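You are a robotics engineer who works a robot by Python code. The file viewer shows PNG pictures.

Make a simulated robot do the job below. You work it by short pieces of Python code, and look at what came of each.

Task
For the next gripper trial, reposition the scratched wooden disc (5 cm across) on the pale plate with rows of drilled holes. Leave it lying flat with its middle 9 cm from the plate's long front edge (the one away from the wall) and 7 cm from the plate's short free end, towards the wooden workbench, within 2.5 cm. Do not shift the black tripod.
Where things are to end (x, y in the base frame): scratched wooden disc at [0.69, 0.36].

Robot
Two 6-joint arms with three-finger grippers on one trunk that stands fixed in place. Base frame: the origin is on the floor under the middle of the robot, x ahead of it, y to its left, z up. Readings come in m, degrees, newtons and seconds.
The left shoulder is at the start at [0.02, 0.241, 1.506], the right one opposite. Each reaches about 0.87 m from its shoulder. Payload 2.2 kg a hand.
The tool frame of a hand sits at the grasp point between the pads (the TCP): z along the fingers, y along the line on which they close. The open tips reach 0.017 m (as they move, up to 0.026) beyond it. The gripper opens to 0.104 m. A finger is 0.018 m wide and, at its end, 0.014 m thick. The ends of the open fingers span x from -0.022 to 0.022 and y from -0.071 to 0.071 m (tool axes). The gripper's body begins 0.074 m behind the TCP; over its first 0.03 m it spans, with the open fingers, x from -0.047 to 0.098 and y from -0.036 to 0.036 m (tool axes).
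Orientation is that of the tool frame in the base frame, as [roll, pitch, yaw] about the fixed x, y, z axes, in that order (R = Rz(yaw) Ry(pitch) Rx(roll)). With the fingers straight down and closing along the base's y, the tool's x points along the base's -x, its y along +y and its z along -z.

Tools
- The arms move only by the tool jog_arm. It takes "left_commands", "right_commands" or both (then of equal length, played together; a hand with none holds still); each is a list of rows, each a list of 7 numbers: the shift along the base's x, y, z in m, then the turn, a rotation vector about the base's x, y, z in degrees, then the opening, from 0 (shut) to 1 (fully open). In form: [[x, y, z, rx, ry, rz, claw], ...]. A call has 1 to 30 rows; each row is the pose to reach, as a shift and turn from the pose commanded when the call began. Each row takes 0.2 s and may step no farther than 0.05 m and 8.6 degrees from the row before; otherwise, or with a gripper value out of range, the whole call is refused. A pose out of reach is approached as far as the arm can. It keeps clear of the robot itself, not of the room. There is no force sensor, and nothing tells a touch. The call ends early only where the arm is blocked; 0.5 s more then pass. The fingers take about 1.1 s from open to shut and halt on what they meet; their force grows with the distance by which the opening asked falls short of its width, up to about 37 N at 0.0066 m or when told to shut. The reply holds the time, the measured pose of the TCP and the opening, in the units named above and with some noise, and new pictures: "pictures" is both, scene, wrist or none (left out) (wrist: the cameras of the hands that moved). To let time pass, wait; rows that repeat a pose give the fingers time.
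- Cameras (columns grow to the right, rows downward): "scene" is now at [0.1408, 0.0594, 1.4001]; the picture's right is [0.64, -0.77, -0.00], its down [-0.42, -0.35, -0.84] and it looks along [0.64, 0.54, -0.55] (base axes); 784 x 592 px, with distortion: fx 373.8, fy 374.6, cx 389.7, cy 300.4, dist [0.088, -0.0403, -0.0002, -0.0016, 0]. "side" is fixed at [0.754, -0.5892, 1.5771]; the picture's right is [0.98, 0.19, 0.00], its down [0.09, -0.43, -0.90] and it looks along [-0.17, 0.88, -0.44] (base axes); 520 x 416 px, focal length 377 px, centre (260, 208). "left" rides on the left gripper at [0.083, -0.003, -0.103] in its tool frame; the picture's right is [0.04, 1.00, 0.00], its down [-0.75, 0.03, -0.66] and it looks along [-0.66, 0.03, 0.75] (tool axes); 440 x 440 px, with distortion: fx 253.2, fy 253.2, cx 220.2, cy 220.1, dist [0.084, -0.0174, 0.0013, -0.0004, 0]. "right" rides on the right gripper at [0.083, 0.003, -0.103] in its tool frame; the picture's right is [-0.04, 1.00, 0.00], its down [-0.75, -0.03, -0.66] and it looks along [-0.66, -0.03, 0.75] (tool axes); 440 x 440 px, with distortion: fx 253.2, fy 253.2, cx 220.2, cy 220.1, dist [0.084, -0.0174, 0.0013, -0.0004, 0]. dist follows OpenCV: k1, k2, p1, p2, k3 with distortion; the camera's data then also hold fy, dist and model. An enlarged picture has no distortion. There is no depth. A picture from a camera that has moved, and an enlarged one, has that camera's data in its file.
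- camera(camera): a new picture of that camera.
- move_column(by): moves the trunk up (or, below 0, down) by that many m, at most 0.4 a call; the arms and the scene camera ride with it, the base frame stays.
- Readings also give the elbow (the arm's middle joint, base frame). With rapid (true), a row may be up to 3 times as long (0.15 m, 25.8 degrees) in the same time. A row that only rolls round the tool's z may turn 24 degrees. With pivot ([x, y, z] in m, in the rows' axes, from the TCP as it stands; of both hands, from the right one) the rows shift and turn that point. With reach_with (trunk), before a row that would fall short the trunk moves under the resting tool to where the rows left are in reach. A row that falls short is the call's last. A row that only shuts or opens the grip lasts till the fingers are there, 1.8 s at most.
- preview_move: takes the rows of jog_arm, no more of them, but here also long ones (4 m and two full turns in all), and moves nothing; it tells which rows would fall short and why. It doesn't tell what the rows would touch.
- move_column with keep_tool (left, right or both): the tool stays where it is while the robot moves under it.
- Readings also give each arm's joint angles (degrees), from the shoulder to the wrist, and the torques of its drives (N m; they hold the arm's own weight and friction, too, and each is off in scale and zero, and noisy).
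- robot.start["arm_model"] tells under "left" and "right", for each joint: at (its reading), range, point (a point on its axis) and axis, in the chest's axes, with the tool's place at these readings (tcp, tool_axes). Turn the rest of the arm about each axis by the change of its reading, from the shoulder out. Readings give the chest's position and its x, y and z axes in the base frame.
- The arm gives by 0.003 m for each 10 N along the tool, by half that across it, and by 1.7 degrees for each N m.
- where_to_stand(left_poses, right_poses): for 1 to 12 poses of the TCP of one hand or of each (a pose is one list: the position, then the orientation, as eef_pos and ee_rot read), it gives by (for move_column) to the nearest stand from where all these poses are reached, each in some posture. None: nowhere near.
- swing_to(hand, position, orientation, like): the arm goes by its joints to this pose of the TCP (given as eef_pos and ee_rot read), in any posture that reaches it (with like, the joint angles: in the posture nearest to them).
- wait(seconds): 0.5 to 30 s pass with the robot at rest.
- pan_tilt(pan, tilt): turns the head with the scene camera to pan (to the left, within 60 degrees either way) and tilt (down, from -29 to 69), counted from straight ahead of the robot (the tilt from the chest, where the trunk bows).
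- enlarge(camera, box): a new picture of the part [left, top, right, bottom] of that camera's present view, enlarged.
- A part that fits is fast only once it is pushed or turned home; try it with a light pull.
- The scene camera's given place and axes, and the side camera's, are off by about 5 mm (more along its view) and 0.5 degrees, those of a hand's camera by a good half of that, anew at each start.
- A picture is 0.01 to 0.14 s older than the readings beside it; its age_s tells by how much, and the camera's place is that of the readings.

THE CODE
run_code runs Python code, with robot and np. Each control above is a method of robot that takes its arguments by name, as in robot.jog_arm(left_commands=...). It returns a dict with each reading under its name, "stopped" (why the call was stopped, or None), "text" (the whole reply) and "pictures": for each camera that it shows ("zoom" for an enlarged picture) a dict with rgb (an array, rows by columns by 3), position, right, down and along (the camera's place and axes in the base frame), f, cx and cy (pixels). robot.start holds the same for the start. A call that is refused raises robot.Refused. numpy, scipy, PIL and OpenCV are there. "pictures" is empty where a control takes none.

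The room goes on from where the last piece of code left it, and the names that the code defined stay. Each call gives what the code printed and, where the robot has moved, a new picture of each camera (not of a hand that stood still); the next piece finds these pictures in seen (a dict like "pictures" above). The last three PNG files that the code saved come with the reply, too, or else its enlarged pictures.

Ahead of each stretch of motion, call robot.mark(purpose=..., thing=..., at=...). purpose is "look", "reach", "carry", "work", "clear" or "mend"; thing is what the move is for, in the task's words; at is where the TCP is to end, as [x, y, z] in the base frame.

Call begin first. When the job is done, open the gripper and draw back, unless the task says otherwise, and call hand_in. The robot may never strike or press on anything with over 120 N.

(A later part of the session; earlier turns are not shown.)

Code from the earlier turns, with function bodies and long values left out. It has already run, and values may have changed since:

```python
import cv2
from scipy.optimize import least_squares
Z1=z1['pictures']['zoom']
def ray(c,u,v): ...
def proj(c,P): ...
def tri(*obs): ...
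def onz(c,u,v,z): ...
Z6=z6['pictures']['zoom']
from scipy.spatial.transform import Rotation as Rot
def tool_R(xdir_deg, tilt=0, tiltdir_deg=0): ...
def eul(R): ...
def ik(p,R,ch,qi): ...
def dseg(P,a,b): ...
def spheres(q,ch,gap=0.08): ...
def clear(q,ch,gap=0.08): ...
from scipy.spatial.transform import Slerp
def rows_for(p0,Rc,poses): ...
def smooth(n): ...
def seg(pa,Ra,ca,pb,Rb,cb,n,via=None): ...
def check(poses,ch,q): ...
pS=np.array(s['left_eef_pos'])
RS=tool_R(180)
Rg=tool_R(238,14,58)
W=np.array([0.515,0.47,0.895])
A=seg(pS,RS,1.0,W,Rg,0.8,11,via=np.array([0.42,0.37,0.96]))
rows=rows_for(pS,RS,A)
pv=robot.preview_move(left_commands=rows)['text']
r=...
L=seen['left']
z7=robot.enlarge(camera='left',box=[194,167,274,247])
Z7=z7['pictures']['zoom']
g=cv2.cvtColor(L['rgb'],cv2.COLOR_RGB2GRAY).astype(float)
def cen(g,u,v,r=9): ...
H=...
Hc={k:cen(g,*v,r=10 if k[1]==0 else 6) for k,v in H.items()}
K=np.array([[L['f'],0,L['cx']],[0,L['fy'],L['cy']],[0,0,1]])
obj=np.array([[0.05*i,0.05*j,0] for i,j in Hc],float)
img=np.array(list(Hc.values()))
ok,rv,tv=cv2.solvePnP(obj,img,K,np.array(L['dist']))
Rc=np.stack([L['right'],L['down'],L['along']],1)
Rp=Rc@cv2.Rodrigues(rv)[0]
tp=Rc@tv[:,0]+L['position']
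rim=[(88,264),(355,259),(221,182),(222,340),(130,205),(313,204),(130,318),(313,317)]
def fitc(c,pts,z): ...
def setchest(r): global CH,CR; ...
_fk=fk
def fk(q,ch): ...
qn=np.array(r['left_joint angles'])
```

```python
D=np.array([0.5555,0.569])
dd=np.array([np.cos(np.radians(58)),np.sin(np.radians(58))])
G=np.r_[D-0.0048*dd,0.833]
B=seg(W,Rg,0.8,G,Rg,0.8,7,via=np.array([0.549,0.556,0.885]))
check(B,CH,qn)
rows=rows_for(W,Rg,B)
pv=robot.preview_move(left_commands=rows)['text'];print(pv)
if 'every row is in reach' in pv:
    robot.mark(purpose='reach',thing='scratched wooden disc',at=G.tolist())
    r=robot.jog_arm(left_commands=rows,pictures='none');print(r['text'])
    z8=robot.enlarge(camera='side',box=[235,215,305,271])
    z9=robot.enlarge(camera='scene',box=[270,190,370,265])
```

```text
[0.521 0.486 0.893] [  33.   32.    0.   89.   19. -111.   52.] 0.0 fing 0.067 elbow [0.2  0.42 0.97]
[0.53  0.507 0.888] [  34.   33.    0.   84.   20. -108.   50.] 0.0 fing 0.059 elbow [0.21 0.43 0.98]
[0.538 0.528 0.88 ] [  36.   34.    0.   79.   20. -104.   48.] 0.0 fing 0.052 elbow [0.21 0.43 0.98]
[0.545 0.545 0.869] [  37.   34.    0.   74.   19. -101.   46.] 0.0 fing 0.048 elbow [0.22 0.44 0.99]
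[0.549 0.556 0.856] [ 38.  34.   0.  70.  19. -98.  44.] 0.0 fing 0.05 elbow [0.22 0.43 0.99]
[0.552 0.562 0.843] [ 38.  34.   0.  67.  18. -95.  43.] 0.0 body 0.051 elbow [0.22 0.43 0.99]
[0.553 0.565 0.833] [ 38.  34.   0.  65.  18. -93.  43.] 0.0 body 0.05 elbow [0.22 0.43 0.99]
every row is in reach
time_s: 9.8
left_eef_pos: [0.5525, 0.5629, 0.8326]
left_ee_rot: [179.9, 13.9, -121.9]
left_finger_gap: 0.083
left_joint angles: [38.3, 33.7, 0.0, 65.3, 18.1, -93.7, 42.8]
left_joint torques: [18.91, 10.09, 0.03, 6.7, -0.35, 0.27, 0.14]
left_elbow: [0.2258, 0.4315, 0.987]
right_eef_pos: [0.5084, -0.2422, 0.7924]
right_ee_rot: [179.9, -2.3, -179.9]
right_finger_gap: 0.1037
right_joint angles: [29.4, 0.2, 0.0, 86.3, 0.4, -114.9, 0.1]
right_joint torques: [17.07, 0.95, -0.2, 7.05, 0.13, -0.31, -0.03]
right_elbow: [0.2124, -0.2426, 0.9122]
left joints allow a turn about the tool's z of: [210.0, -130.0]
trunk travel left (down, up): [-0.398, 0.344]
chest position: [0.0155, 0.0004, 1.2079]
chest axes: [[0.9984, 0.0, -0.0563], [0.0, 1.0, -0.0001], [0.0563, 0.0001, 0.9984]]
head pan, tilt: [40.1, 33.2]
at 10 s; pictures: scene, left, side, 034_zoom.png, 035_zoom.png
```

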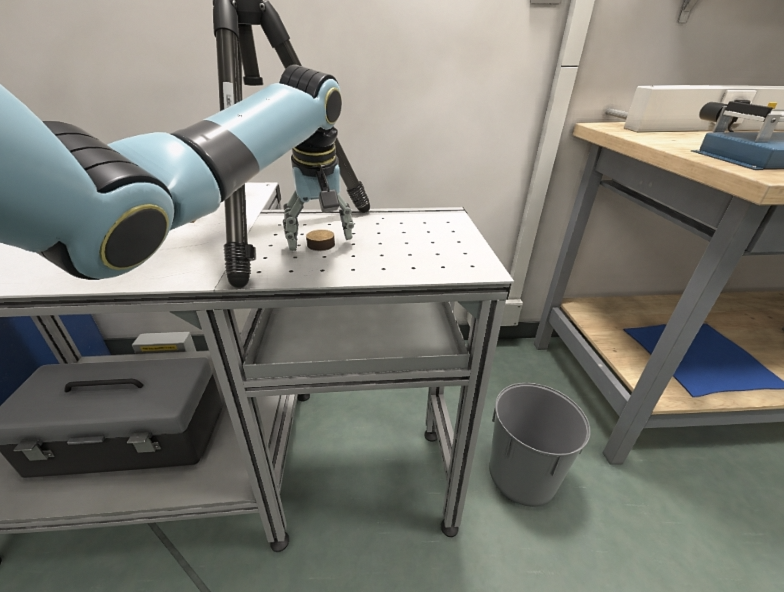

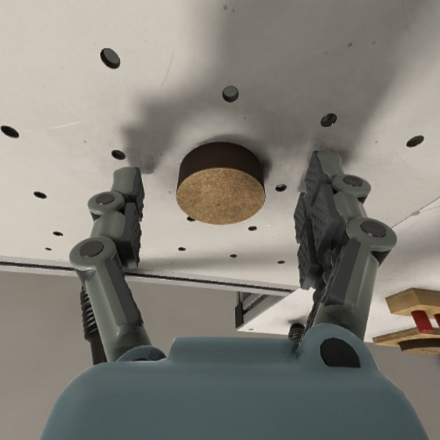

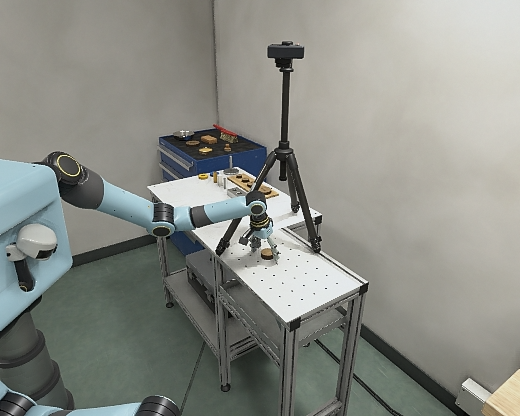

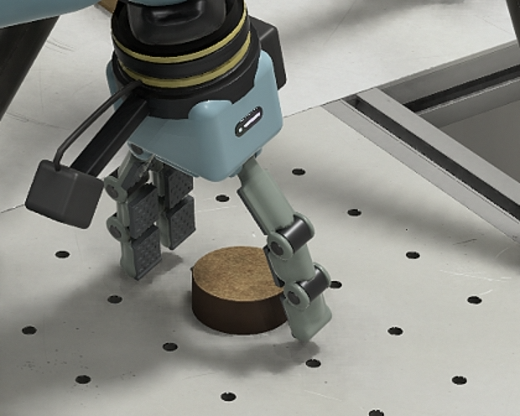

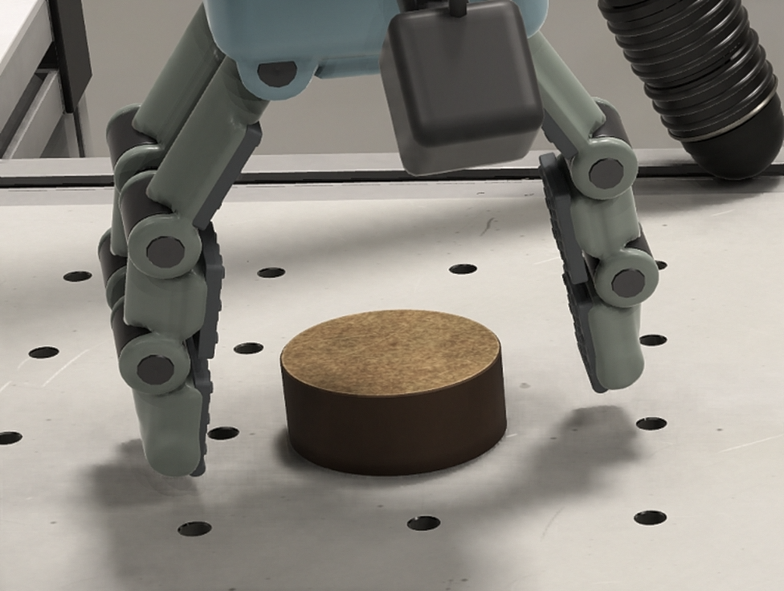

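```python
def disc_rim(c,box=None):
    im=c['rgb'].astype(float)
    m=((im[...,0]-im[...,2]>38)&(im[...,0]>105)).astype(np.uint8)
    if box is not None:
        mm=np.zeros_like(m);mm[box[1]:box[3],box[0]:box[2]]=1;m*=mm
    m=cv2.morphologyEx(m,cv2.MORPH_CLOSE,np.ones((5,5),np.uint8))
    cs,_=cv2.findContours(m,cv2.RETR_EXTERNAL,cv2.CHAIN_APPROX_NONE)
    return max(cs,key=cv2.contourArea)[:,0].astype(float)
L2=seen['left']
rimp=disc_rim(L2,[160,130,290,240])
Rm=Rot.from_euler('xyz',r['left_ee_rot'],degrees=True).as_matrix();pm=np.array(r['left_eef_pos'])
for z in (0.818,0.8195,0.821):
    x,e=fitc(L2,rimp[::4],z);print(z,x,e,'tool frame of side centre',Rm.T@(np.r_[x[:2],z-0.005]-pm))
Z8=z8['pictures']['zoom'];Z9=z9['pictures']['zoom']
print('thumb tip',tri((Z8,312,338),(Z9,612,390)), 'disc',tri((Z8,238,274),(Z9,390,351)))
```

```text
0.818 [0.5575 0.5713 0.0245] 0.003670227221746994 tool frame of side centre [-0.0048  0.0001  0.0214]
0.8195 [0.5566 0.5697 0.0241] 0.003611597395373374 tool frame of side centre [-0.0034  0.0001  0.0195]
0.821 [0.5557 0.5681 0.0237] 0.0035529675690237975 tool frame of side centre [-0.002   0.      0.0176]
thumb tip (array([0.5937, 0.539 , 0.8082]), [0.0013, 0.0013]) disc (array([0.552 , 0.5675, 0.8229]), [0.0002, 0.0002])
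at 10 s; pictures: none, as the robot has not moved
```

```python
r=robot.jog_arm(left_commands=[[0,0,0,0,0,0,0.0]],pictures='none');print(r['text'])
z8=robot.enlarge(camera='side',box=[235,215,305,271])
z9=robot.enlarge(camera='scene',box=[270,190,370,265])
```

```text
time_s: 10.8
left_eef_pos: [0.5524, 0.5633, 0.8327]
left_ee_rot: [179.8, 13.9, -121.9]
left_finger_gap: 0.0498
left_joint angles: [38.4, 33.7, 0.0, 65.2, 18.1, -93.8, 42.7]
left_joint torques: [19.58, 10.24, -0.18, 6.84, -0.21, 0.35, 0.02]
left_elbow: [0.2252, 0.4331, 0.9903]
right_eef_pos: [0.5088, -0.2412, 0.7918]
right_ee_rot: [179.9, -2.3, -179.9]
right_finger_gap: 0.1037
right_joint angles: [29.4, 0.2, 0.0, 86.3, 0.4, -114.9, 0.1]
right_joint torques: [16.76, 0.97, 0.05, 6.46, 0.13, -0.28, -0.03]
right_elbow: [0.2124, -0.2426, 0.9122]
left joints allow a turn about the tool's z of: [210.0, -130.0]
trunk travel left (down, up): [-0.398, 0.344]
chest position: [0.0156, 0.0004, 1.2079]
chest axes: [[0.9984, 0.0, -0.0564], [0.0, 1.0, -0.0001], [0.0564, 0.0001, 0.9984]]
head pan, tilt: [40.1, 33.2]
at 11 s; pictures: scene, left, side, 038_zoom.png, 039_zoom.png
```

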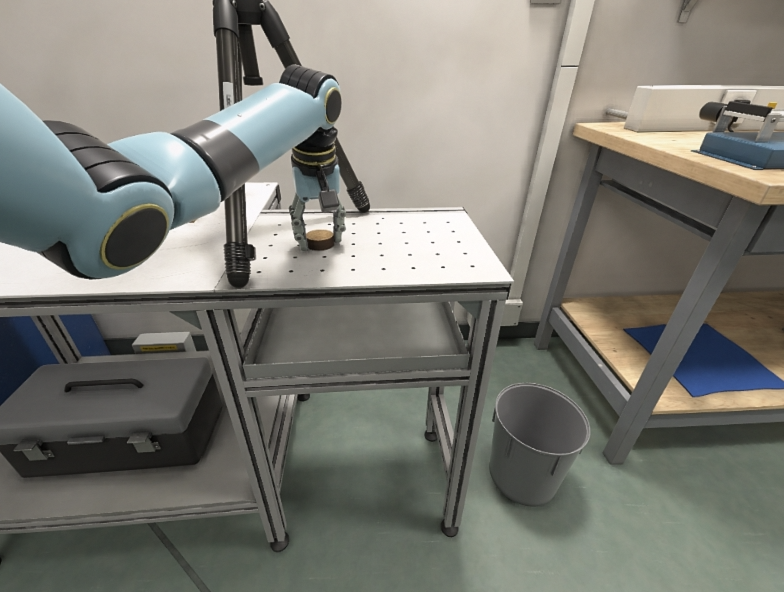

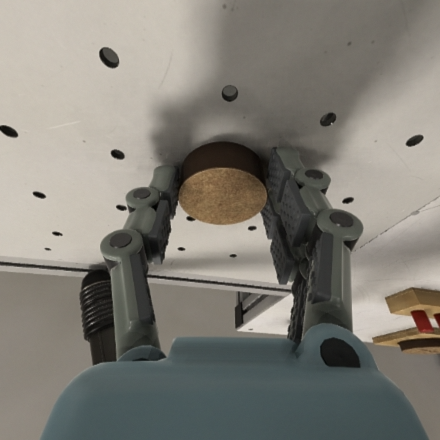

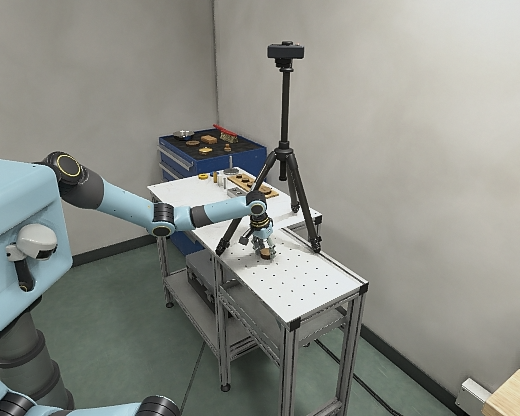

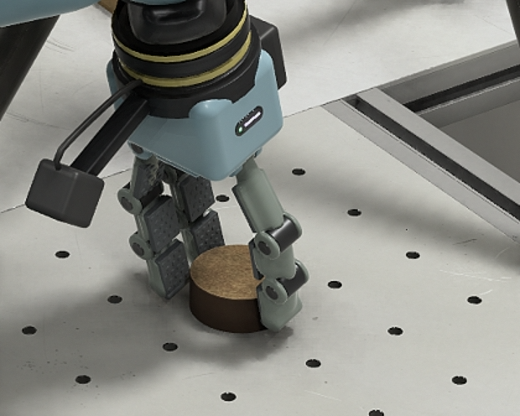

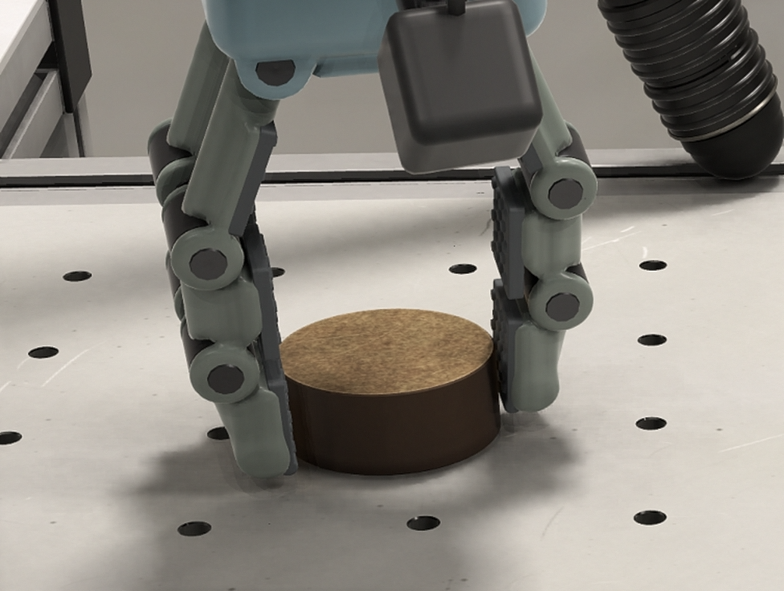

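```python
g1=cv2.cvtColor(Z1['rgb'],cv2.COLOR_RGB2GRAY).astype(float)
H1={(7,0):(643,367),(6,0):(570,370),(5,0):(496,374),(4,0):(421,378),(3,0):(346,381),(2,0):(270,385),(1,0):(193,389),(7,1):(627,314),(7,2):(613,266),(7,3):(600,223),(7,4):(588,183),(0,4):(154,200),(0,2):(137,288),(3,4):(343,193),(4,2):(412,275)}
im=np.array([cen(g1,*v,r=9) for v in H1.values()]);ob=np.array([[0.05*i,0.05*j] for i,j in H1])
Hm,_=cv2.findHomography(im,ob)
toP=lambda Hm,pts:cv2.perspectiveTransform(np.array([pts],float),Hm)[0]
E=toP(Hm,[(740,425),(639,142),(100,459),(400,443),(690,285)]);print(E)
iE=E[[0,1,4],0].mean();jE=E[[0,2,3],1].mean()
T=(Rp@np.array([iE-0.07,jE+0.09,0])+tp);print('edges',iE,jE,'goal',T)
L3=seen['left'];x,e=fitc(L3,disc_rim(L3,[160,130,290,240])[::4],0.8195);print('disc now',x,e)
```

```text
[[ 0.4014 -0.0538]
 [ 0.4039  0.2534]
 [-0.0016 -0.0533]
 [ 0.1836 -0.0535]
 [ 0.4024  0.076 ]]
edges 0.40259499806854077 -0.05355995984649153 goal [0.6822 0.3529 0.8005]
disc now [0.5565 0.571  0.0234] 0.006130826950974045
at 11 s; pictures: none, as the robot has not moved
```

```python
Rpl=tool_R(208,14,28)
off=Rot.from_euler('z',-30,degrees=True).apply([0.0025,0.005,0])
P=np.array([0.686,0.356,0.833])-off
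Pa=P+[0,0,0.014]
def bez(pts,t):
    pts=[np.array(p,float) for p in pts]
    while len(pts)>1: pts=[a+(b-a)*t for a,b in zip(pts[:-1],pts[1:])]
    return pts[0]
ctrl=[G,G+[0,-0.005,0.055],Pa+[-0.005,0.01,0.05],Pa]
sl=Slerp([0,1],Rot.from_matrix([Rg,Rpl]))
n=13;C=[]
for t in np.arange(1,n+1)/n:
    C.append((bez(ctrl,t),sl(min(1,3*t*t-2*t**3)).as_matrix(),0.0))
check(C,CH,np.array(r['left_joint angles']))
rows=rows_for(G,Rg,C)
pv=robot.preview_move(left_commands=rows)['text'];print(pv)
if 'every row is in reach' in pv:
    robot.mark(purpose='carry',thing='scratched wooden disc',at=P.tolist())
    r=robot.jog_arm(left_commands=rows,pictures='none');print(r['text'])
    z8=robot.enlarge(camera='side',box=[250,250,340,322])
    z9=robot.enlarge(camera='scene',box=[400,210,520,300])
```

```text
[0.555 0.561 0.845] [ 39.  34.   0.  66.  18. -95.  42.] 0.0 body 0.054 elbow [0.23 0.43 0.99]
[0.561 0.55  0.855] [ 40.  33.   0.  68.  17. -97.  42.] 0.0 body 0.064 elbow [0.23 0.43 0.99]
[0.57  0.535 0.864] [ 41.  31.   0.  68.  16. -98.  40.] 0.0 body 0.08 elbow [0.24 0.42 0.99]
[0.581 0.517 0.87 ] [ 43.  29.   0.  68.  14. -99.  38.] 0.0 body 0.101 elbow [0.25 0.41 0.99]
[0.594 0.496 0.875] [  44.   26.    0.   68.   12. -100.   36.] 0.0 body 0.124 elbow [0.26 0.39 0.99]
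[0.608 0.473 0.878] [  46.   23.    0.   67.   10. -100.   33.] 0.0 box 0.144 elbow [0.27 0.38 1.  ]
[0.623 0.449 0.88 ] [ 48.  20.   0.  65.   8. -99.  30.] 0.0 box 0.164 elbow [0.28 0.36 1.  ]
[0.637 0.426 0.879] [ 50.  17.   0.  63.   6. -98.  28.] 0.0 fing 0.183 elbow [0.29 0.34 1.  ]
[0.65  0.404 0.877] [ 51.  15.   0.  60.   4. -96.  26.] 0.0 fing 0.199 elbow [0.3  0.33 1.01]
[0.662 0.385 0.872] [ 53.  12.   0.  57.   3. -95.  24.] 0.0 fing 0.214 elbow [0.31 0.32 1.01]
[0.672 0.369 0.866] [ 54.  11.   0.  54.   1. -92.  23.] 0.0 fing 0.226 elbow [0.32 0.3  1.02]
[0.678 0.358 0.857] [ 55.   9.   0.  51.   1. -90.  22.] 0.0 fing 0.234 elbow [0.32 0.3  1.02]
[0.681 0.353 0.847] [ 55.   9.   0.  49.   0. -88.  22.] 0.0 fing 0.238 elbow [0.32 0.29 1.02]
every row is in reach
time_s: 14.0
left_eef_pos: [0.6801, 0.3523, 0.8466]
left_ee_rot: [-179.9, 13.7, -152.1]
left_finger_gap: 0.0
left_joint angles: [55.3, 8.8, 0.0, 48.7, 0.5, -88.2, 21.6]
left_joint torques: [25.26, 2.71, 0.1, 7.82, -0.09, 0.34, 0.15]
left_elbow: [0.3199, 0.2934, 1.0199]
right_eef_pos: [0.5087, -0.2411, 0.7918]
right_ee_rot: [179.9, -2.3, -179.9]
right_finger_gap: 0.1037
right_joint angles: [29.4, 0.2, 0.0, 86.3, 0.4, -114.8, 0.1]
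right_joint torques: [16.96, 1.34, -0.17, 6.64, 0.13, -0.31, -0.08]
right_elbow: [0.2124, -0.2426, 0.9122]
left joints allow a turn about the tool's z of: [190.0, -150.0]
trunk travel left (down, up): [-0.398, 0.344]
chest position: [0.0155, 0.0004, 1.2079]
chest axes: [[0.9984, 0.0, -0.0563], [0.0, 1.0, -0.0001], [0.0563, 0.0001, 0.9984]]
head pan, tilt: [40.1, 33.2]
at 14 s; pictures: scene, left, side, 043_zoom.png, 044_zoom.png
```

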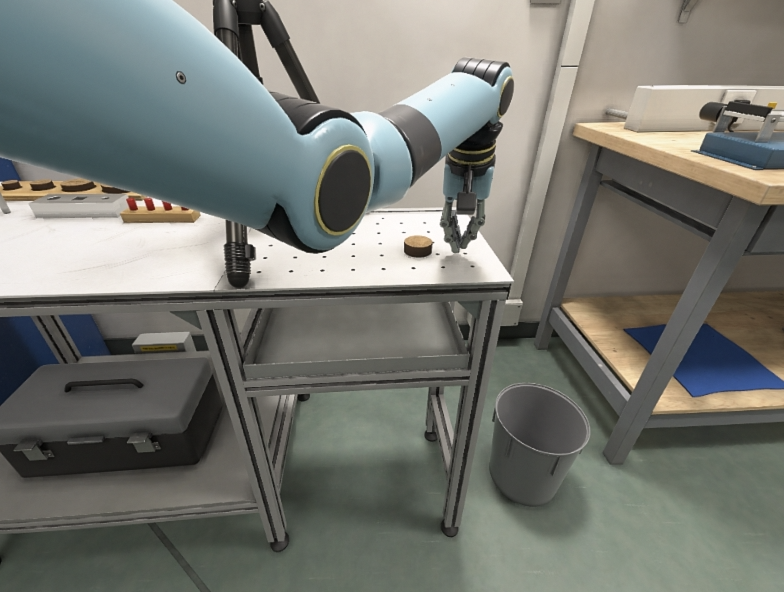

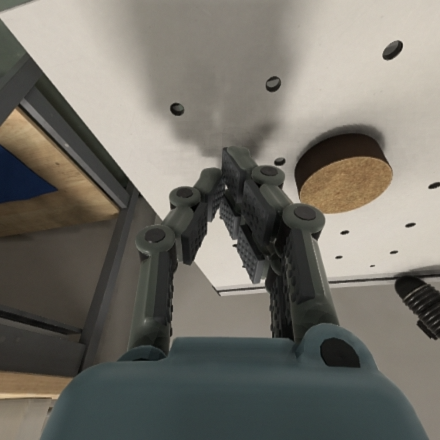

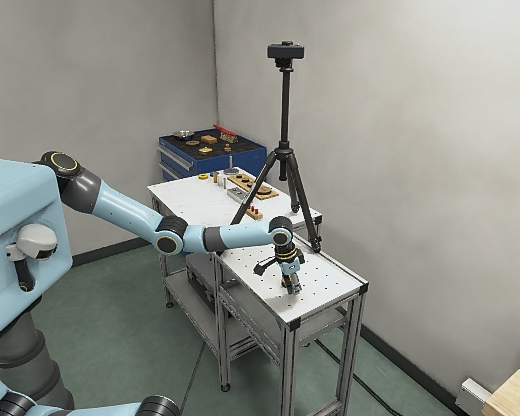

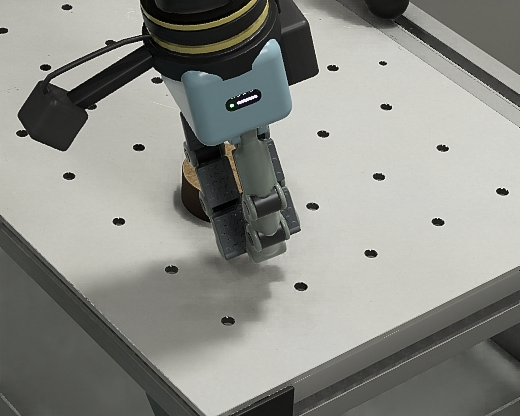

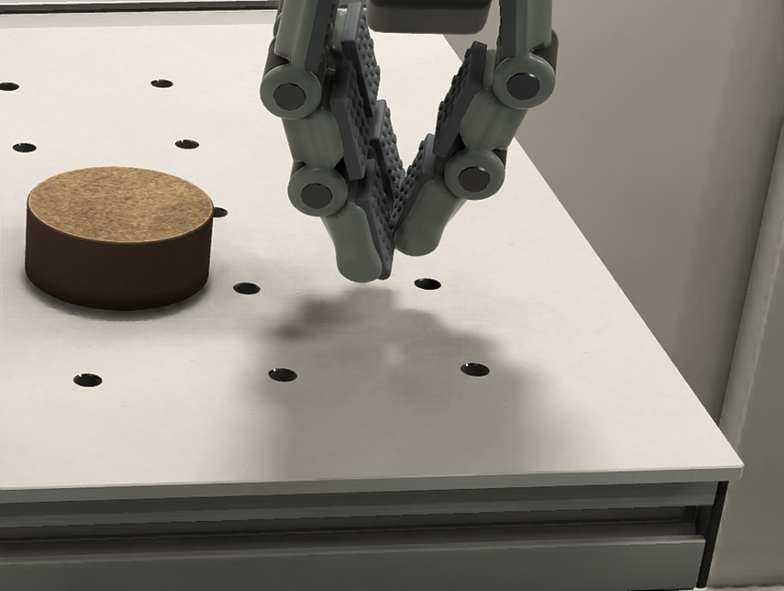

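```python
L4=seen['left']
za=robot.enlarge(camera='left',box=[285,115,405,235]);ZA=za['pictures']['zoom']
rp=disc_rim(L4,[285,140,405,230])
print('disc',fitc(L4,rp[::4],0.8195))
Z9=z9['pictures']['zoom']
print('scene',fitc(Z9,[(27,206),(213,202),(120,166),(120,242)],0.8195))
qn=np.array(r['left_joint angles'])
for t in (0,3,5,7,9):
    R=tool_R(190,t,10)
    for p in [(0.645,0.43,0.828),(0.684,0.356,0.828)]:
        q,e=ik(np.array(p),R,CH,qn)
        pv=robot.preview_move(left_commands=rows_for(Pa,Rpl,[(np.array(p),R,0.8)]))['text']
        print(t,p,q.round(0),round(e,4),pv[:200])
```

```text
disc (array([0.6524, 0.4214, 0.0241]), np.float64(0.0027034330885290017))
scene (array([0.6517, 0.419 , 0.0252]), np.float64(0.0002548271599355362))
0 (0.645, 0.43, 0.828) [ 67.  17.   0.  21.   7. -86.  -6.] 0.0 every row is in reach
0 (0.684, 0.356, 0.828) [ 73.  10.   0.  11.   3. -79.   0.] 0.0118 left hand would fall short: row 1 (row 1: the arm is stretched; short by 0.006 m and 6.0 degrees; the last pose is in reach with the trunk moved by -0.05 m; with reach_with the robot looks for a place
3 (0.645, 0.43, 0.828) [ 61.  17.   0.  34.  10. -89.  -4.] 0.0 every row is in reach
3 (0.684, 0.356, 0.828) [ 73.  10.   0.  11.   3. -77.   0.] 0.0044 every row is in reach
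5 (0.645, 0.43, 0.828) [ 58.  18.   0.  39.  11. -90.  -4.] 0.0 every row is in reach
5 (0.684, 0.356, 0.828) [ 70.  10.   0.  16.   4. -79.   1.] 0.0 every row is in reach
7 (0.645, 0.43, 0.828) [ 55.  18.   0.  44.  11. -90.  -3.] 0.0 every row is in reach
7 (0.684, 0.356, 0.828) [ 64.  10.   0.  28.   5. -83.   1.] 0.0 every row is in reach
9 (0.645, 0.43, 0.828) [ 53.  18.   0.  48.  12. -90.  -2.] 0.0 every row is in reach
9 (0.684, 0.356, 0.828) [ 61.  10.   0.  35.   5. -84.   2.] 0.0 every row is in reach
at 14 s; pictures: scene, side, 046_zoom.png
```

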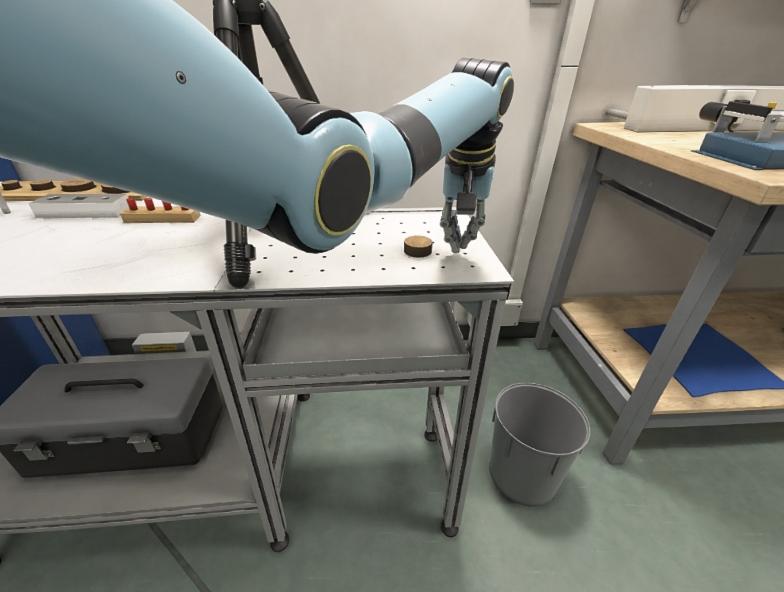

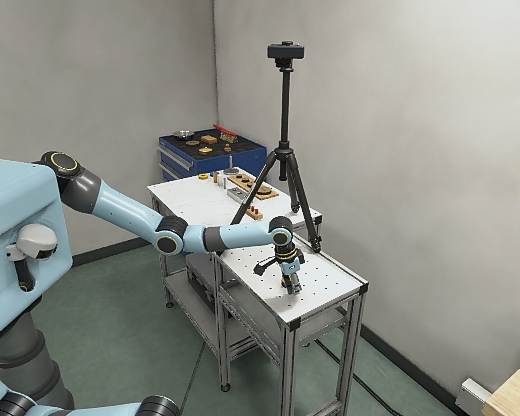

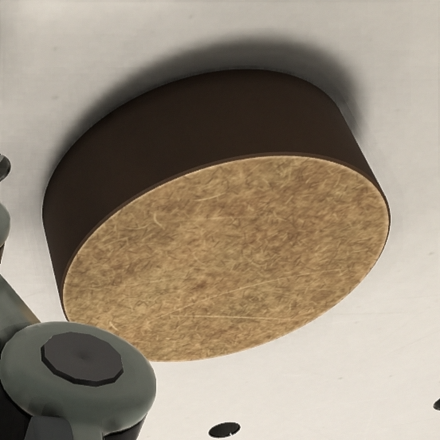

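```python
def holes(c,Rp,tp,rad=None):
    g=cv2.cvtColor(c['rgb'],cv2.COLOR_RGB2GRAY).astype(float);out={}
    for i in range(8):
        for j in range(5):
            Pw=Rp@np.array([0.05*i,0.05*j,0])+tp
            dep=(Pw-c['position'])@c['along']
            if dep<0.03: continue
            X=(Pw-c['position']);
            if abs(X@c['right'])/dep>1.0 or abs(X@c['down'])/dep>1.0: continue
            u,v=proj(c,Pw)[0];rr=int(np.ceil(c['f']*0.0035/dep*1.4))+4
            if not(rr+6<u<g.shape[1]-rr-6 and rr+6<v<g.shape[0]-rr-6): continue
            try:
                a,b=cen(g,u,v,rr);a,b=cen(g,a,b,rr)
            except Exception: continue
            w=g[int(round(b))-rr:int(round(b))+rr+1,int(round(a))-rr:int(round(a))+rr+1]
            bd=np.r_[w[0],w[-1],w[:,0],w[:,-1]]
            if bd.min()>0.72*np.median(bd) and np.median(bd)>90 and w.min()<0.6*np.median(bd) and np.hypot(a-u,b-v)<rr: out[(i,j)]=(a,b)
    return out
views=[Z6,L,L2,L4];HO=[holes(c,Rp,tp) for c in views];print([len(h) for h in HO])
def corr(c,x):
    Rc=np.stack([c['right'],c['down'],c['along']],1);R2=Rc@Rot.from_rotvec(x[3:6]).as_matrix()
    d=dict(c);d['position']=np.array(c['position'])+Rc@x[:3];d['right'],d['down'],d['along']=R2.T;return d
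def res(x):
    Rz=Rot.from_euler('z',x[9]).as_matrix();o=[]
    for k,(c,h) in enumerate(zip(views,HO)):
        cc=corr(corr(c,x[:6]),x[10+6*k:16+6*k])
        Pw=np.array([[0.05*i,0.05*j,0] for i,j in h])@Rz.T+x[6:9]
        o.append(((proj(cc,Pw)-np.array(list(h.values())))/0.5).ravel())
        o.append(x[10+6*k:13+6*k]/0.0005);o.append(x[13+6*k:16+6*k]/0.0015)
    o.append(x[:3]/0.003);o.append(x[3:6]/0.005)
    return np.concatenate(o)
x0=np.r_[np.zeros(6),tp,np.arctan2(Rp[1,0],Rp[0,0]),np.zeros(24)]
so=least_squares(res,x0,loss='soft_l1',x_scale=0.001);X=so.x
sd=np.sqrt(np.diag(np.linalg.inv(so.jac.T@so.jac)))
print(X[:10],sd[:10],np.abs(so.fun).max())
zp=X[8]
print('old disc',fitc(corr(Z7,X[:6]),rim,zp+0.02))
rimA=[(63,295),(389,213),(300,156),(200,175),(120,222),(200,360),(300,322),(360,272),(365,174)]
print('disc',fitc(corr(ZA,X[:6]),rimA,zp+0.02))
Rz=Rot.from_euler('z',X[9]).as_matrix();print('goal',Rz@np.array([iE-0.07,jE+0.09,0])+X[6:9])
```

```text
[27, 20, 9, 7]
[-0.0024  0.0002  0.003  -0.0016  0.0047  0.0031  0.4241  0.5654  0.7979
 -0.7858] [0.001  0.0023 0.0024 0.0013 0.0021 0.002  0.0009 0.0011 0.0031 0.0026] 15.295401284221612
old disc (array([0.5585, 0.5711, 0.025 ]), np.float64(0.0005253035007307082))
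disc (array([0.6565, 0.4225, 0.0243]), np.float64(0.0013511902849391924))
goal [0.685  0.3558 0.7979]
at 14 s; pictures: none, as the robot has not moved
```

```python
R2=tool_R(188,6,8)
G2=np.array([0.653,0.4215,0.829])
ctrl=[Pa,Pa+[-0.003,0.005,0.05],G2+[0,0,0.085],G2]
sl=Slerp([0,1],Rot.from_matrix([Rpl,R2]))
n=10;C2=[]
for t in np.arange(1,n+1)/n:
    a=min(1,t/0.7)
    C2.append((bez(ctrl,t),sl(3*a*a-2*a**3).as_matrix(),float(np.clip((t-0.1)/0.4,0,1)*0.8)))
check(C2,CH,qn)
rows=rows_for(Pa,Rpl,C2)
pv=robot.preview_move(left_commands=rows)['text'];print(pv)
if 'every row is in reach' in pv:
    robot.mark(purpose='mend',thing='scratched wooden disc',at=G2.tolist())
    r=robot.jog_arm(left_commands=rows,pictures='none');print(r['text'])
    z8=robot.enlarge(camera='side',box=[255,255,315,303])
    z9=robot.enlarge(camera='scene',box=[370,200,470,275])
    za=robot.enlarge(camera='left',box=[150,110,290,250])
```

```text
[0.68  0.356 0.861] [ 56.   9.   0.  50.   1. -90.  20.] 0.0 fing 0.237 elbow [0.32 0.3  1.02]
[0.677 0.362 0.872] [ 57.  10.   0.  51.   2. -93.  17.] 0.0 fing 0.226 elbow [0.32 0.3  1.03]
[0.674 0.37  0.881] [ 58.  12.   0.  50.   4. -95.  12.] 0.0 fing 0.212 elbow [0.33 0.31 1.04]
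[0.67  0.379 0.887] [ 59.  13.   0.  49.   6. -96.   7.] 0.0 fing 0.195 elbow [0.33 0.32 1.04]
[0.666 0.389 0.889] [ 60.  14.   0.  47.   7. -97.   2.] 0.0 fing 0.178 elbow [0.33 0.32 1.05]
[0.662 0.399 0.886] [ 60.  15.   0.  45.   9. -97.  -2.] 0.0 fing 0.169 elbow [0.33 0.33 1.05]
[0.659 0.408 0.88 ] [ 60.  16.   0.  45.   9. -96.  -4.] 0.0 fing 0.16 elbow [0.33 0.34 1.05]
[0.656 0.415 0.868] [ 59.  17.   0.  44.  10. -95.  -4.] 0.0 fing 0.153 elbow [0.33 0.34 1.05]
[0.654 0.42  0.852] [ 59.  17.   0.  42.  10. -92.  -5.] 0.0 fing 0.147 elbow [0.32 0.34 1.05]
[0.653 0.422 0.829] [ 58.  17.   0.  38.  10. -89.  -5.] 0.0 fing 0.143 elbow [0.32 0.34 1.04]
every row is in reach
time_s: 16.3
left_eef_pos: [0.652, 0.4198, 0.8283]
left_ee_rot: [179.8, 6.0, -171.8]
left_finger_gap: 0.0835
left_joint angles: [58.1, 16.8, 0.0, 39.0, 9.9, -89.0, -4.8]
left_joint torques: [24.97, 4.33, -0.08, 6.82, -0.05, 0.23, 0.04]
left_elbow: [0.3189, 0.3404, 1.0413]
right_eef_pos: [0.5088, -0.2411, 0.7918]
right_ee_rot: [179.9, -2.3, -179.9]
right_finger_gap: 0.1037
right_joint angles: [29.4, 0.2, 0.0, 86.3, 0.4, -114.9, 0.1]
right_joint torques: [17.23, 0.51, -0.44, 6.89, 0.09, -0.21, -0.04]
right_elbow: [0.2124, -0.2426, 0.9122]
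left joints allow a turn about the tool's z of: [160.0, -170.0]
trunk travel left (down, up): [-0.398, 0.344]
chest position: [0.0157, 0.0005, 1.2079]
chest axes: [[0.9984, 0.0, -0.0565], [0.0, 1.0, -0.0001], [0.0565, 0.0001, 0.9984]]
head pan, tilt: [40.1, 33.2]
at 16 s; pictures: scene, left, side, 060_zoom.png, 061_zoom.png, 062_zoom.png
```

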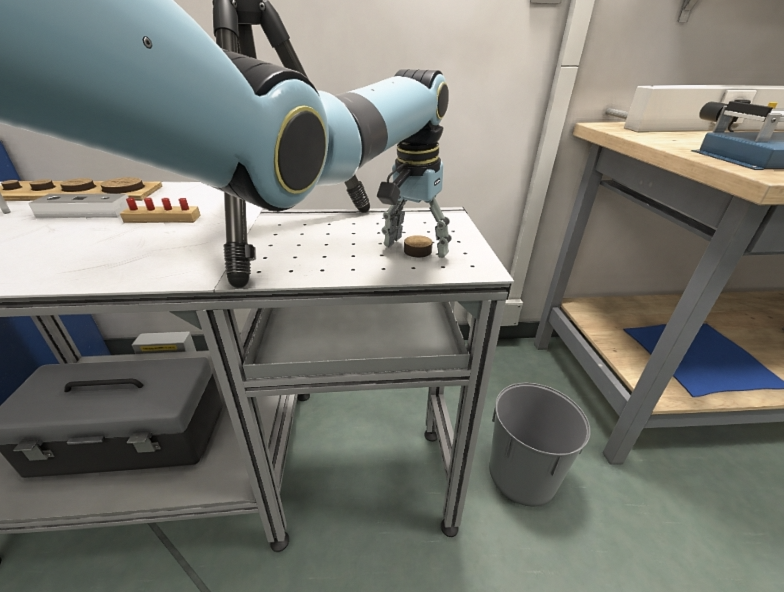

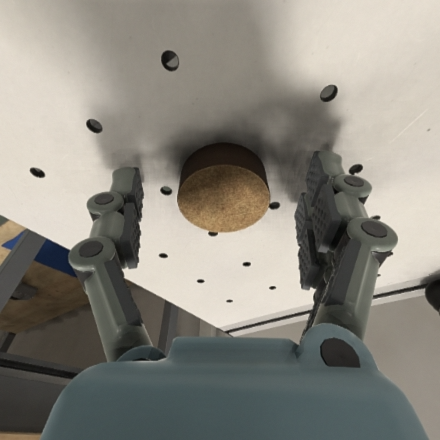

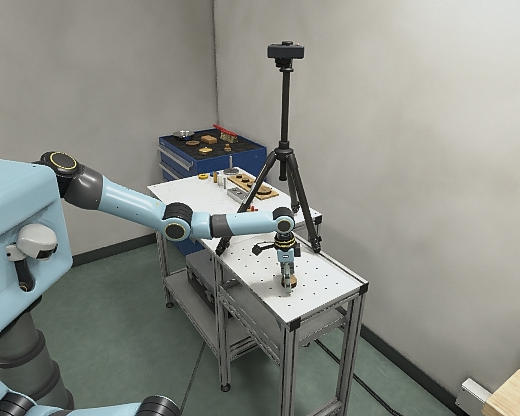

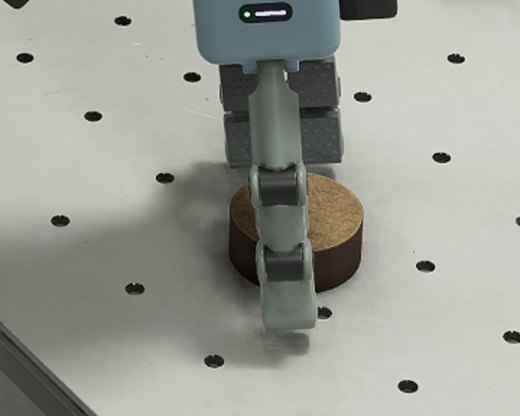

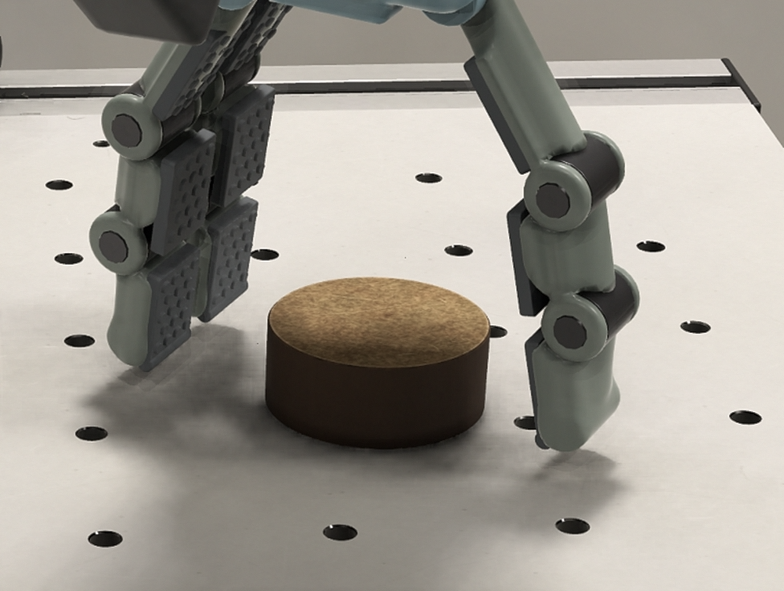

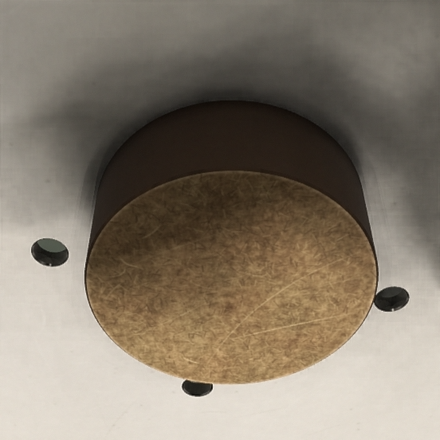

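```python
d=np.array([0.0035*np.cos(np.radians(8)),0.0035*np.sin(np.radians(8)),-0.002])
G3=G2+d
robot.mark(purpose='mend',thing='scratched wooden disc',at=G3.tolist())
r=robot.jog_arm(left_commands=[[*d,0,0,0,0.8],[*d,0,0,0,0.44]],pictures='none');print(r['text'])
z8=robot.enlarge(camera='side',box=[255,255,315,303])
z9=robot.enlarge(camera='scene',box=[370,200,470,275])
za=robot.enlarge(camera='left',box=[150,110,290,250])
```

```text
time_s: 17.6
left_eef_pos: [0.6552, 0.4216, 0.8276]
left_ee_rot: [179.7, 6.0, -172.3]
left_finger_gap: 0.0493
left_joint angles: [59.5, 16.6, 0.0, 36.3, 9.5, -87.6, -5.6]
left_joint torques: [24.77, 3.14, -0.26, 6.95, -0.01, 0.32, 0.11]
left_elbow: [0.326, 0.3395, 1.0514]
right_eef_pos: [0.5086, -0.2412, 0.7918]
right_ee_rot: [179.9, -2.3, -179.9]
right_finger_gap: 0.1037
right_joint angles: [29.4, 0.2, 0.0, 86.3, 0.4, -114.8, 0.1]
right_joint torques: [17.6, 1.61, -0.09, 7.12, 0.1, -0.26, 0.0]
right_elbow: [0.2124, -0.2426, 0.9122]
left joints allow a turn about the tool's z of: [160.0, -170.0]
trunk travel left (down, up): [-0.398, 0.344]
chest position: [0.0154, 0.0003, 1.2079]
chest axes: [[0.9984, 0.0, -0.0562], [0.0, 1.0, 0.0], [0.0562, 0.0, 0.9984]]
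head pan, tilt: [40.1, 33.2]
at 18 s; pictures: scene, left, side, 065_zoom.png, 066_zoom.png, 067_zoom.png
```

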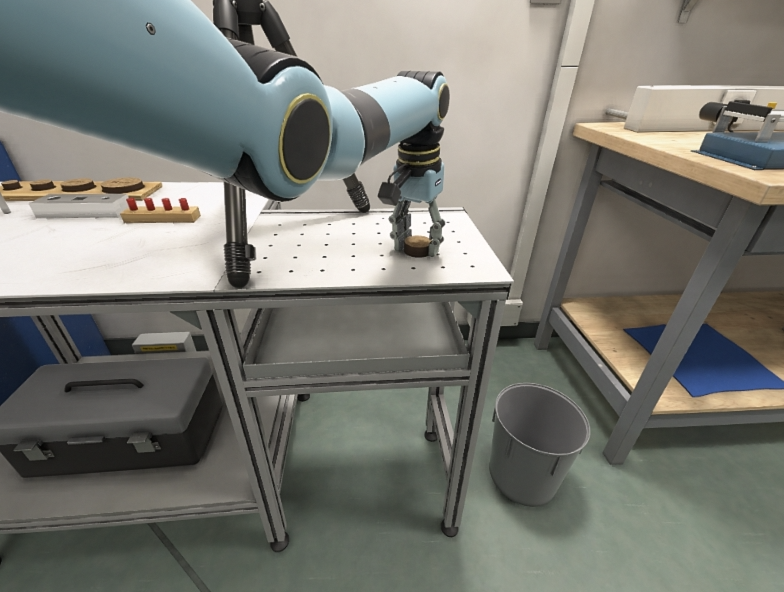

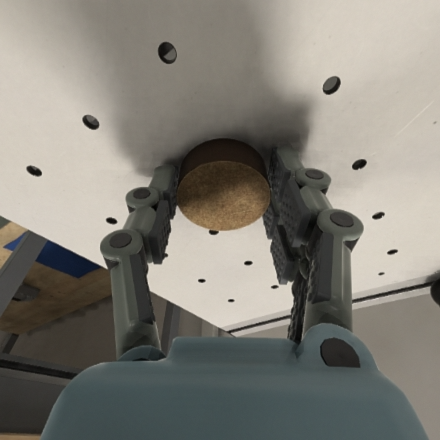

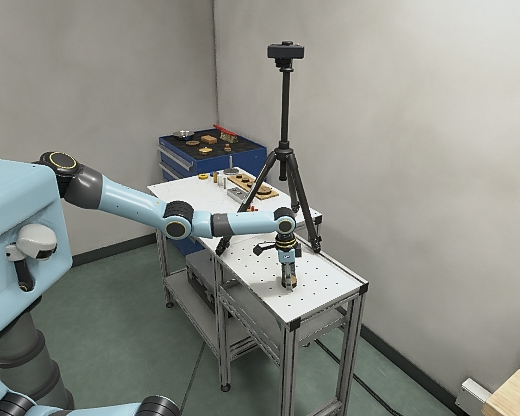

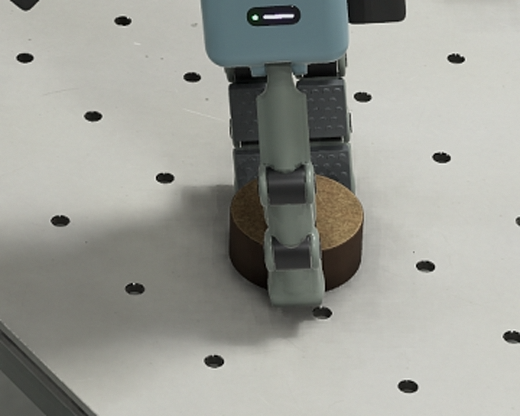

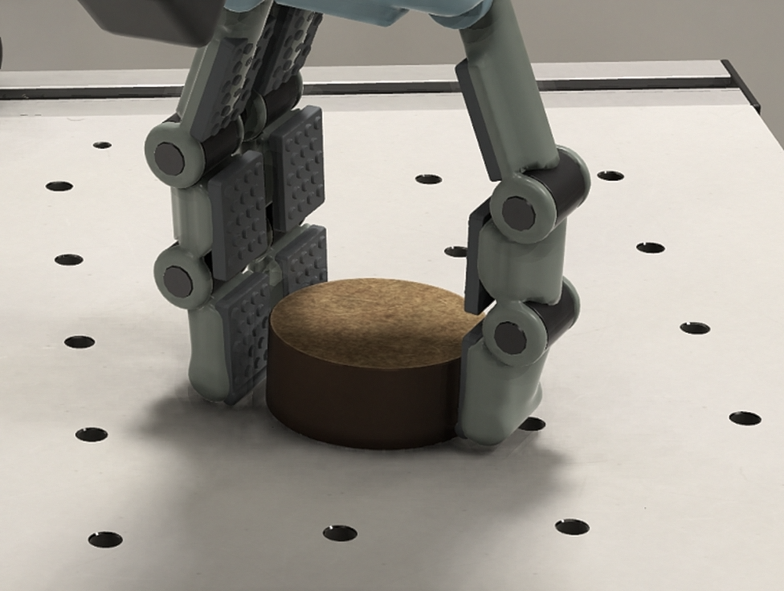

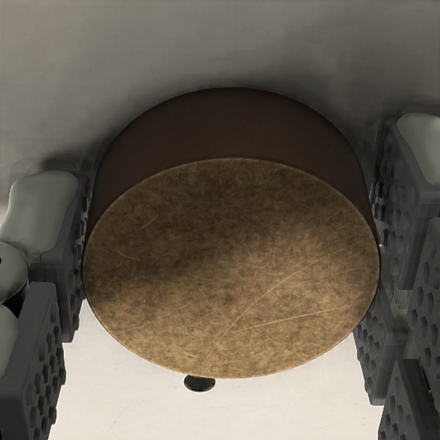

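```python
P2=G3+[0.0285,-0.065,0.0]
ctrl=[G3,G3+[0,0,0.028],P2+[0,0,0.028],P2]
C3=[(bez(ctrl,min(1,t)),R2,0.44) for t in smooth(9)]
check(C3,CH,np.array(r['left_joint angles']))
rows=rows_for(G3,R2,C3)
pv=robot.preview_move(left_commands=rows)['text'];print(pv)
if 'every row is in reach' in pv:
    robot.mark(purpose='carry',thing='scratched wooden disc',at=P2.tolist())
    r=robot.jog_arm(left_commands=rows,pictures='none');print(r['text'])
    z8=robot.enlarge(camera='side',box=[268,272,328,320])
    z9=robot.enlarge(camera='scene',box=[400,210,520,300])
    za=robot.enlarge(camera='left',box=[150,110,290,250])
```

```text
[0.657 0.421 0.833] [ 60.  17.   0.  36.  10. -88.  -5.] 0.0 fing 0.159 elbow [0.33 0.34 1.05]
[0.659 0.417 0.839] [ 60.  16.   0.  37.   9. -89.  -5.] 0.0 fing 0.163 elbow [0.33 0.34 1.05]
[0.662 0.408 0.845] [ 61.  15.   0.  37.   9. -90.  -4.] 0.0 fing 0.17 elbow [0.33 0.33 1.06]
[0.668 0.396 0.848] [ 62.  14.   0.  36.   8. -89.  -4.] 0.0 fing 0.181 elbow [0.33 0.33 1.06]
[0.674 0.383 0.848] [ 63.  13.   0.  34.   7. -88.  -3.] 0.0 fing 0.192 elbow [0.34 0.32 1.06]
[0.679 0.371 0.845] [ 64.  12.   0.  31.   6. -87.  -2.] 0.0 fing 0.202 elbow [0.34 0.31 1.07]
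[0.683 0.362 0.839] [ 66.  11.   0.  27.   5. -84.  -1.] 0.0 fing 0.21 elbow [0.35 0.3  1.08]
[0.685 0.358 0.833] [ 67.  10.   0.  24.   5. -82.  -1.] 0.0 fing 0.213 elbow [0.35 0.3  1.08]
[0.685 0.357 0.827] [ 68.  10.   0.  21.   4. -80.  -1.] 0.0 fing 0.214 elbow [0.35 0.3  1.09]
every row is in reach
time_s: 19.7
left_eef_pos: [0.6856, 0.3558, 0.8275]
left_ee_rot: [179.7, 6.0, -172.3]
left_finger_gap: 0.0493
left_joint angles: [67.5, 9.8, 0.0, 22.2, 4.1, -80.8, -1.4]
left_joint torques: [25.47, 1.33, -0.29, 7.34, -0.08, 0.12, 0.1]
left_elbow: [0.3548, 0.3018, 1.0888]
right_eef_pos: [0.5086, -0.2413, 0.7919]
right_ee_rot: [179.9, -2.3, -179.9]
right_finger_gap: 0.1037
right_joint angles: [29.4, 0.2, 0.0, 86.3, 0.4, -114.8, 0.1]
right_joint torques: [16.02, 1.3, -0.53, 6.01, 0.2, -0.18, -0.11]
right_elbow: [0.2124, -0.2426, 0.9122]
left joints allow a turn about the tool's z of: [170.0, -170.0]
trunk travel left (down, up): [-0.398, 0.344]
chest position: [0.0154, 0.0002, 1.208]
chest axes: [[0.9984, 0.0001, -0.0561], [-0.0001, 1.0, 0.0001], [0.0561, -0.0001, 0.9984]]
head pan, tilt: [40.1, 33.2]
at 20 s; pictures: scene, left, side, 071_zoom.png, 072_zoom.png, 073_zoom.png
```

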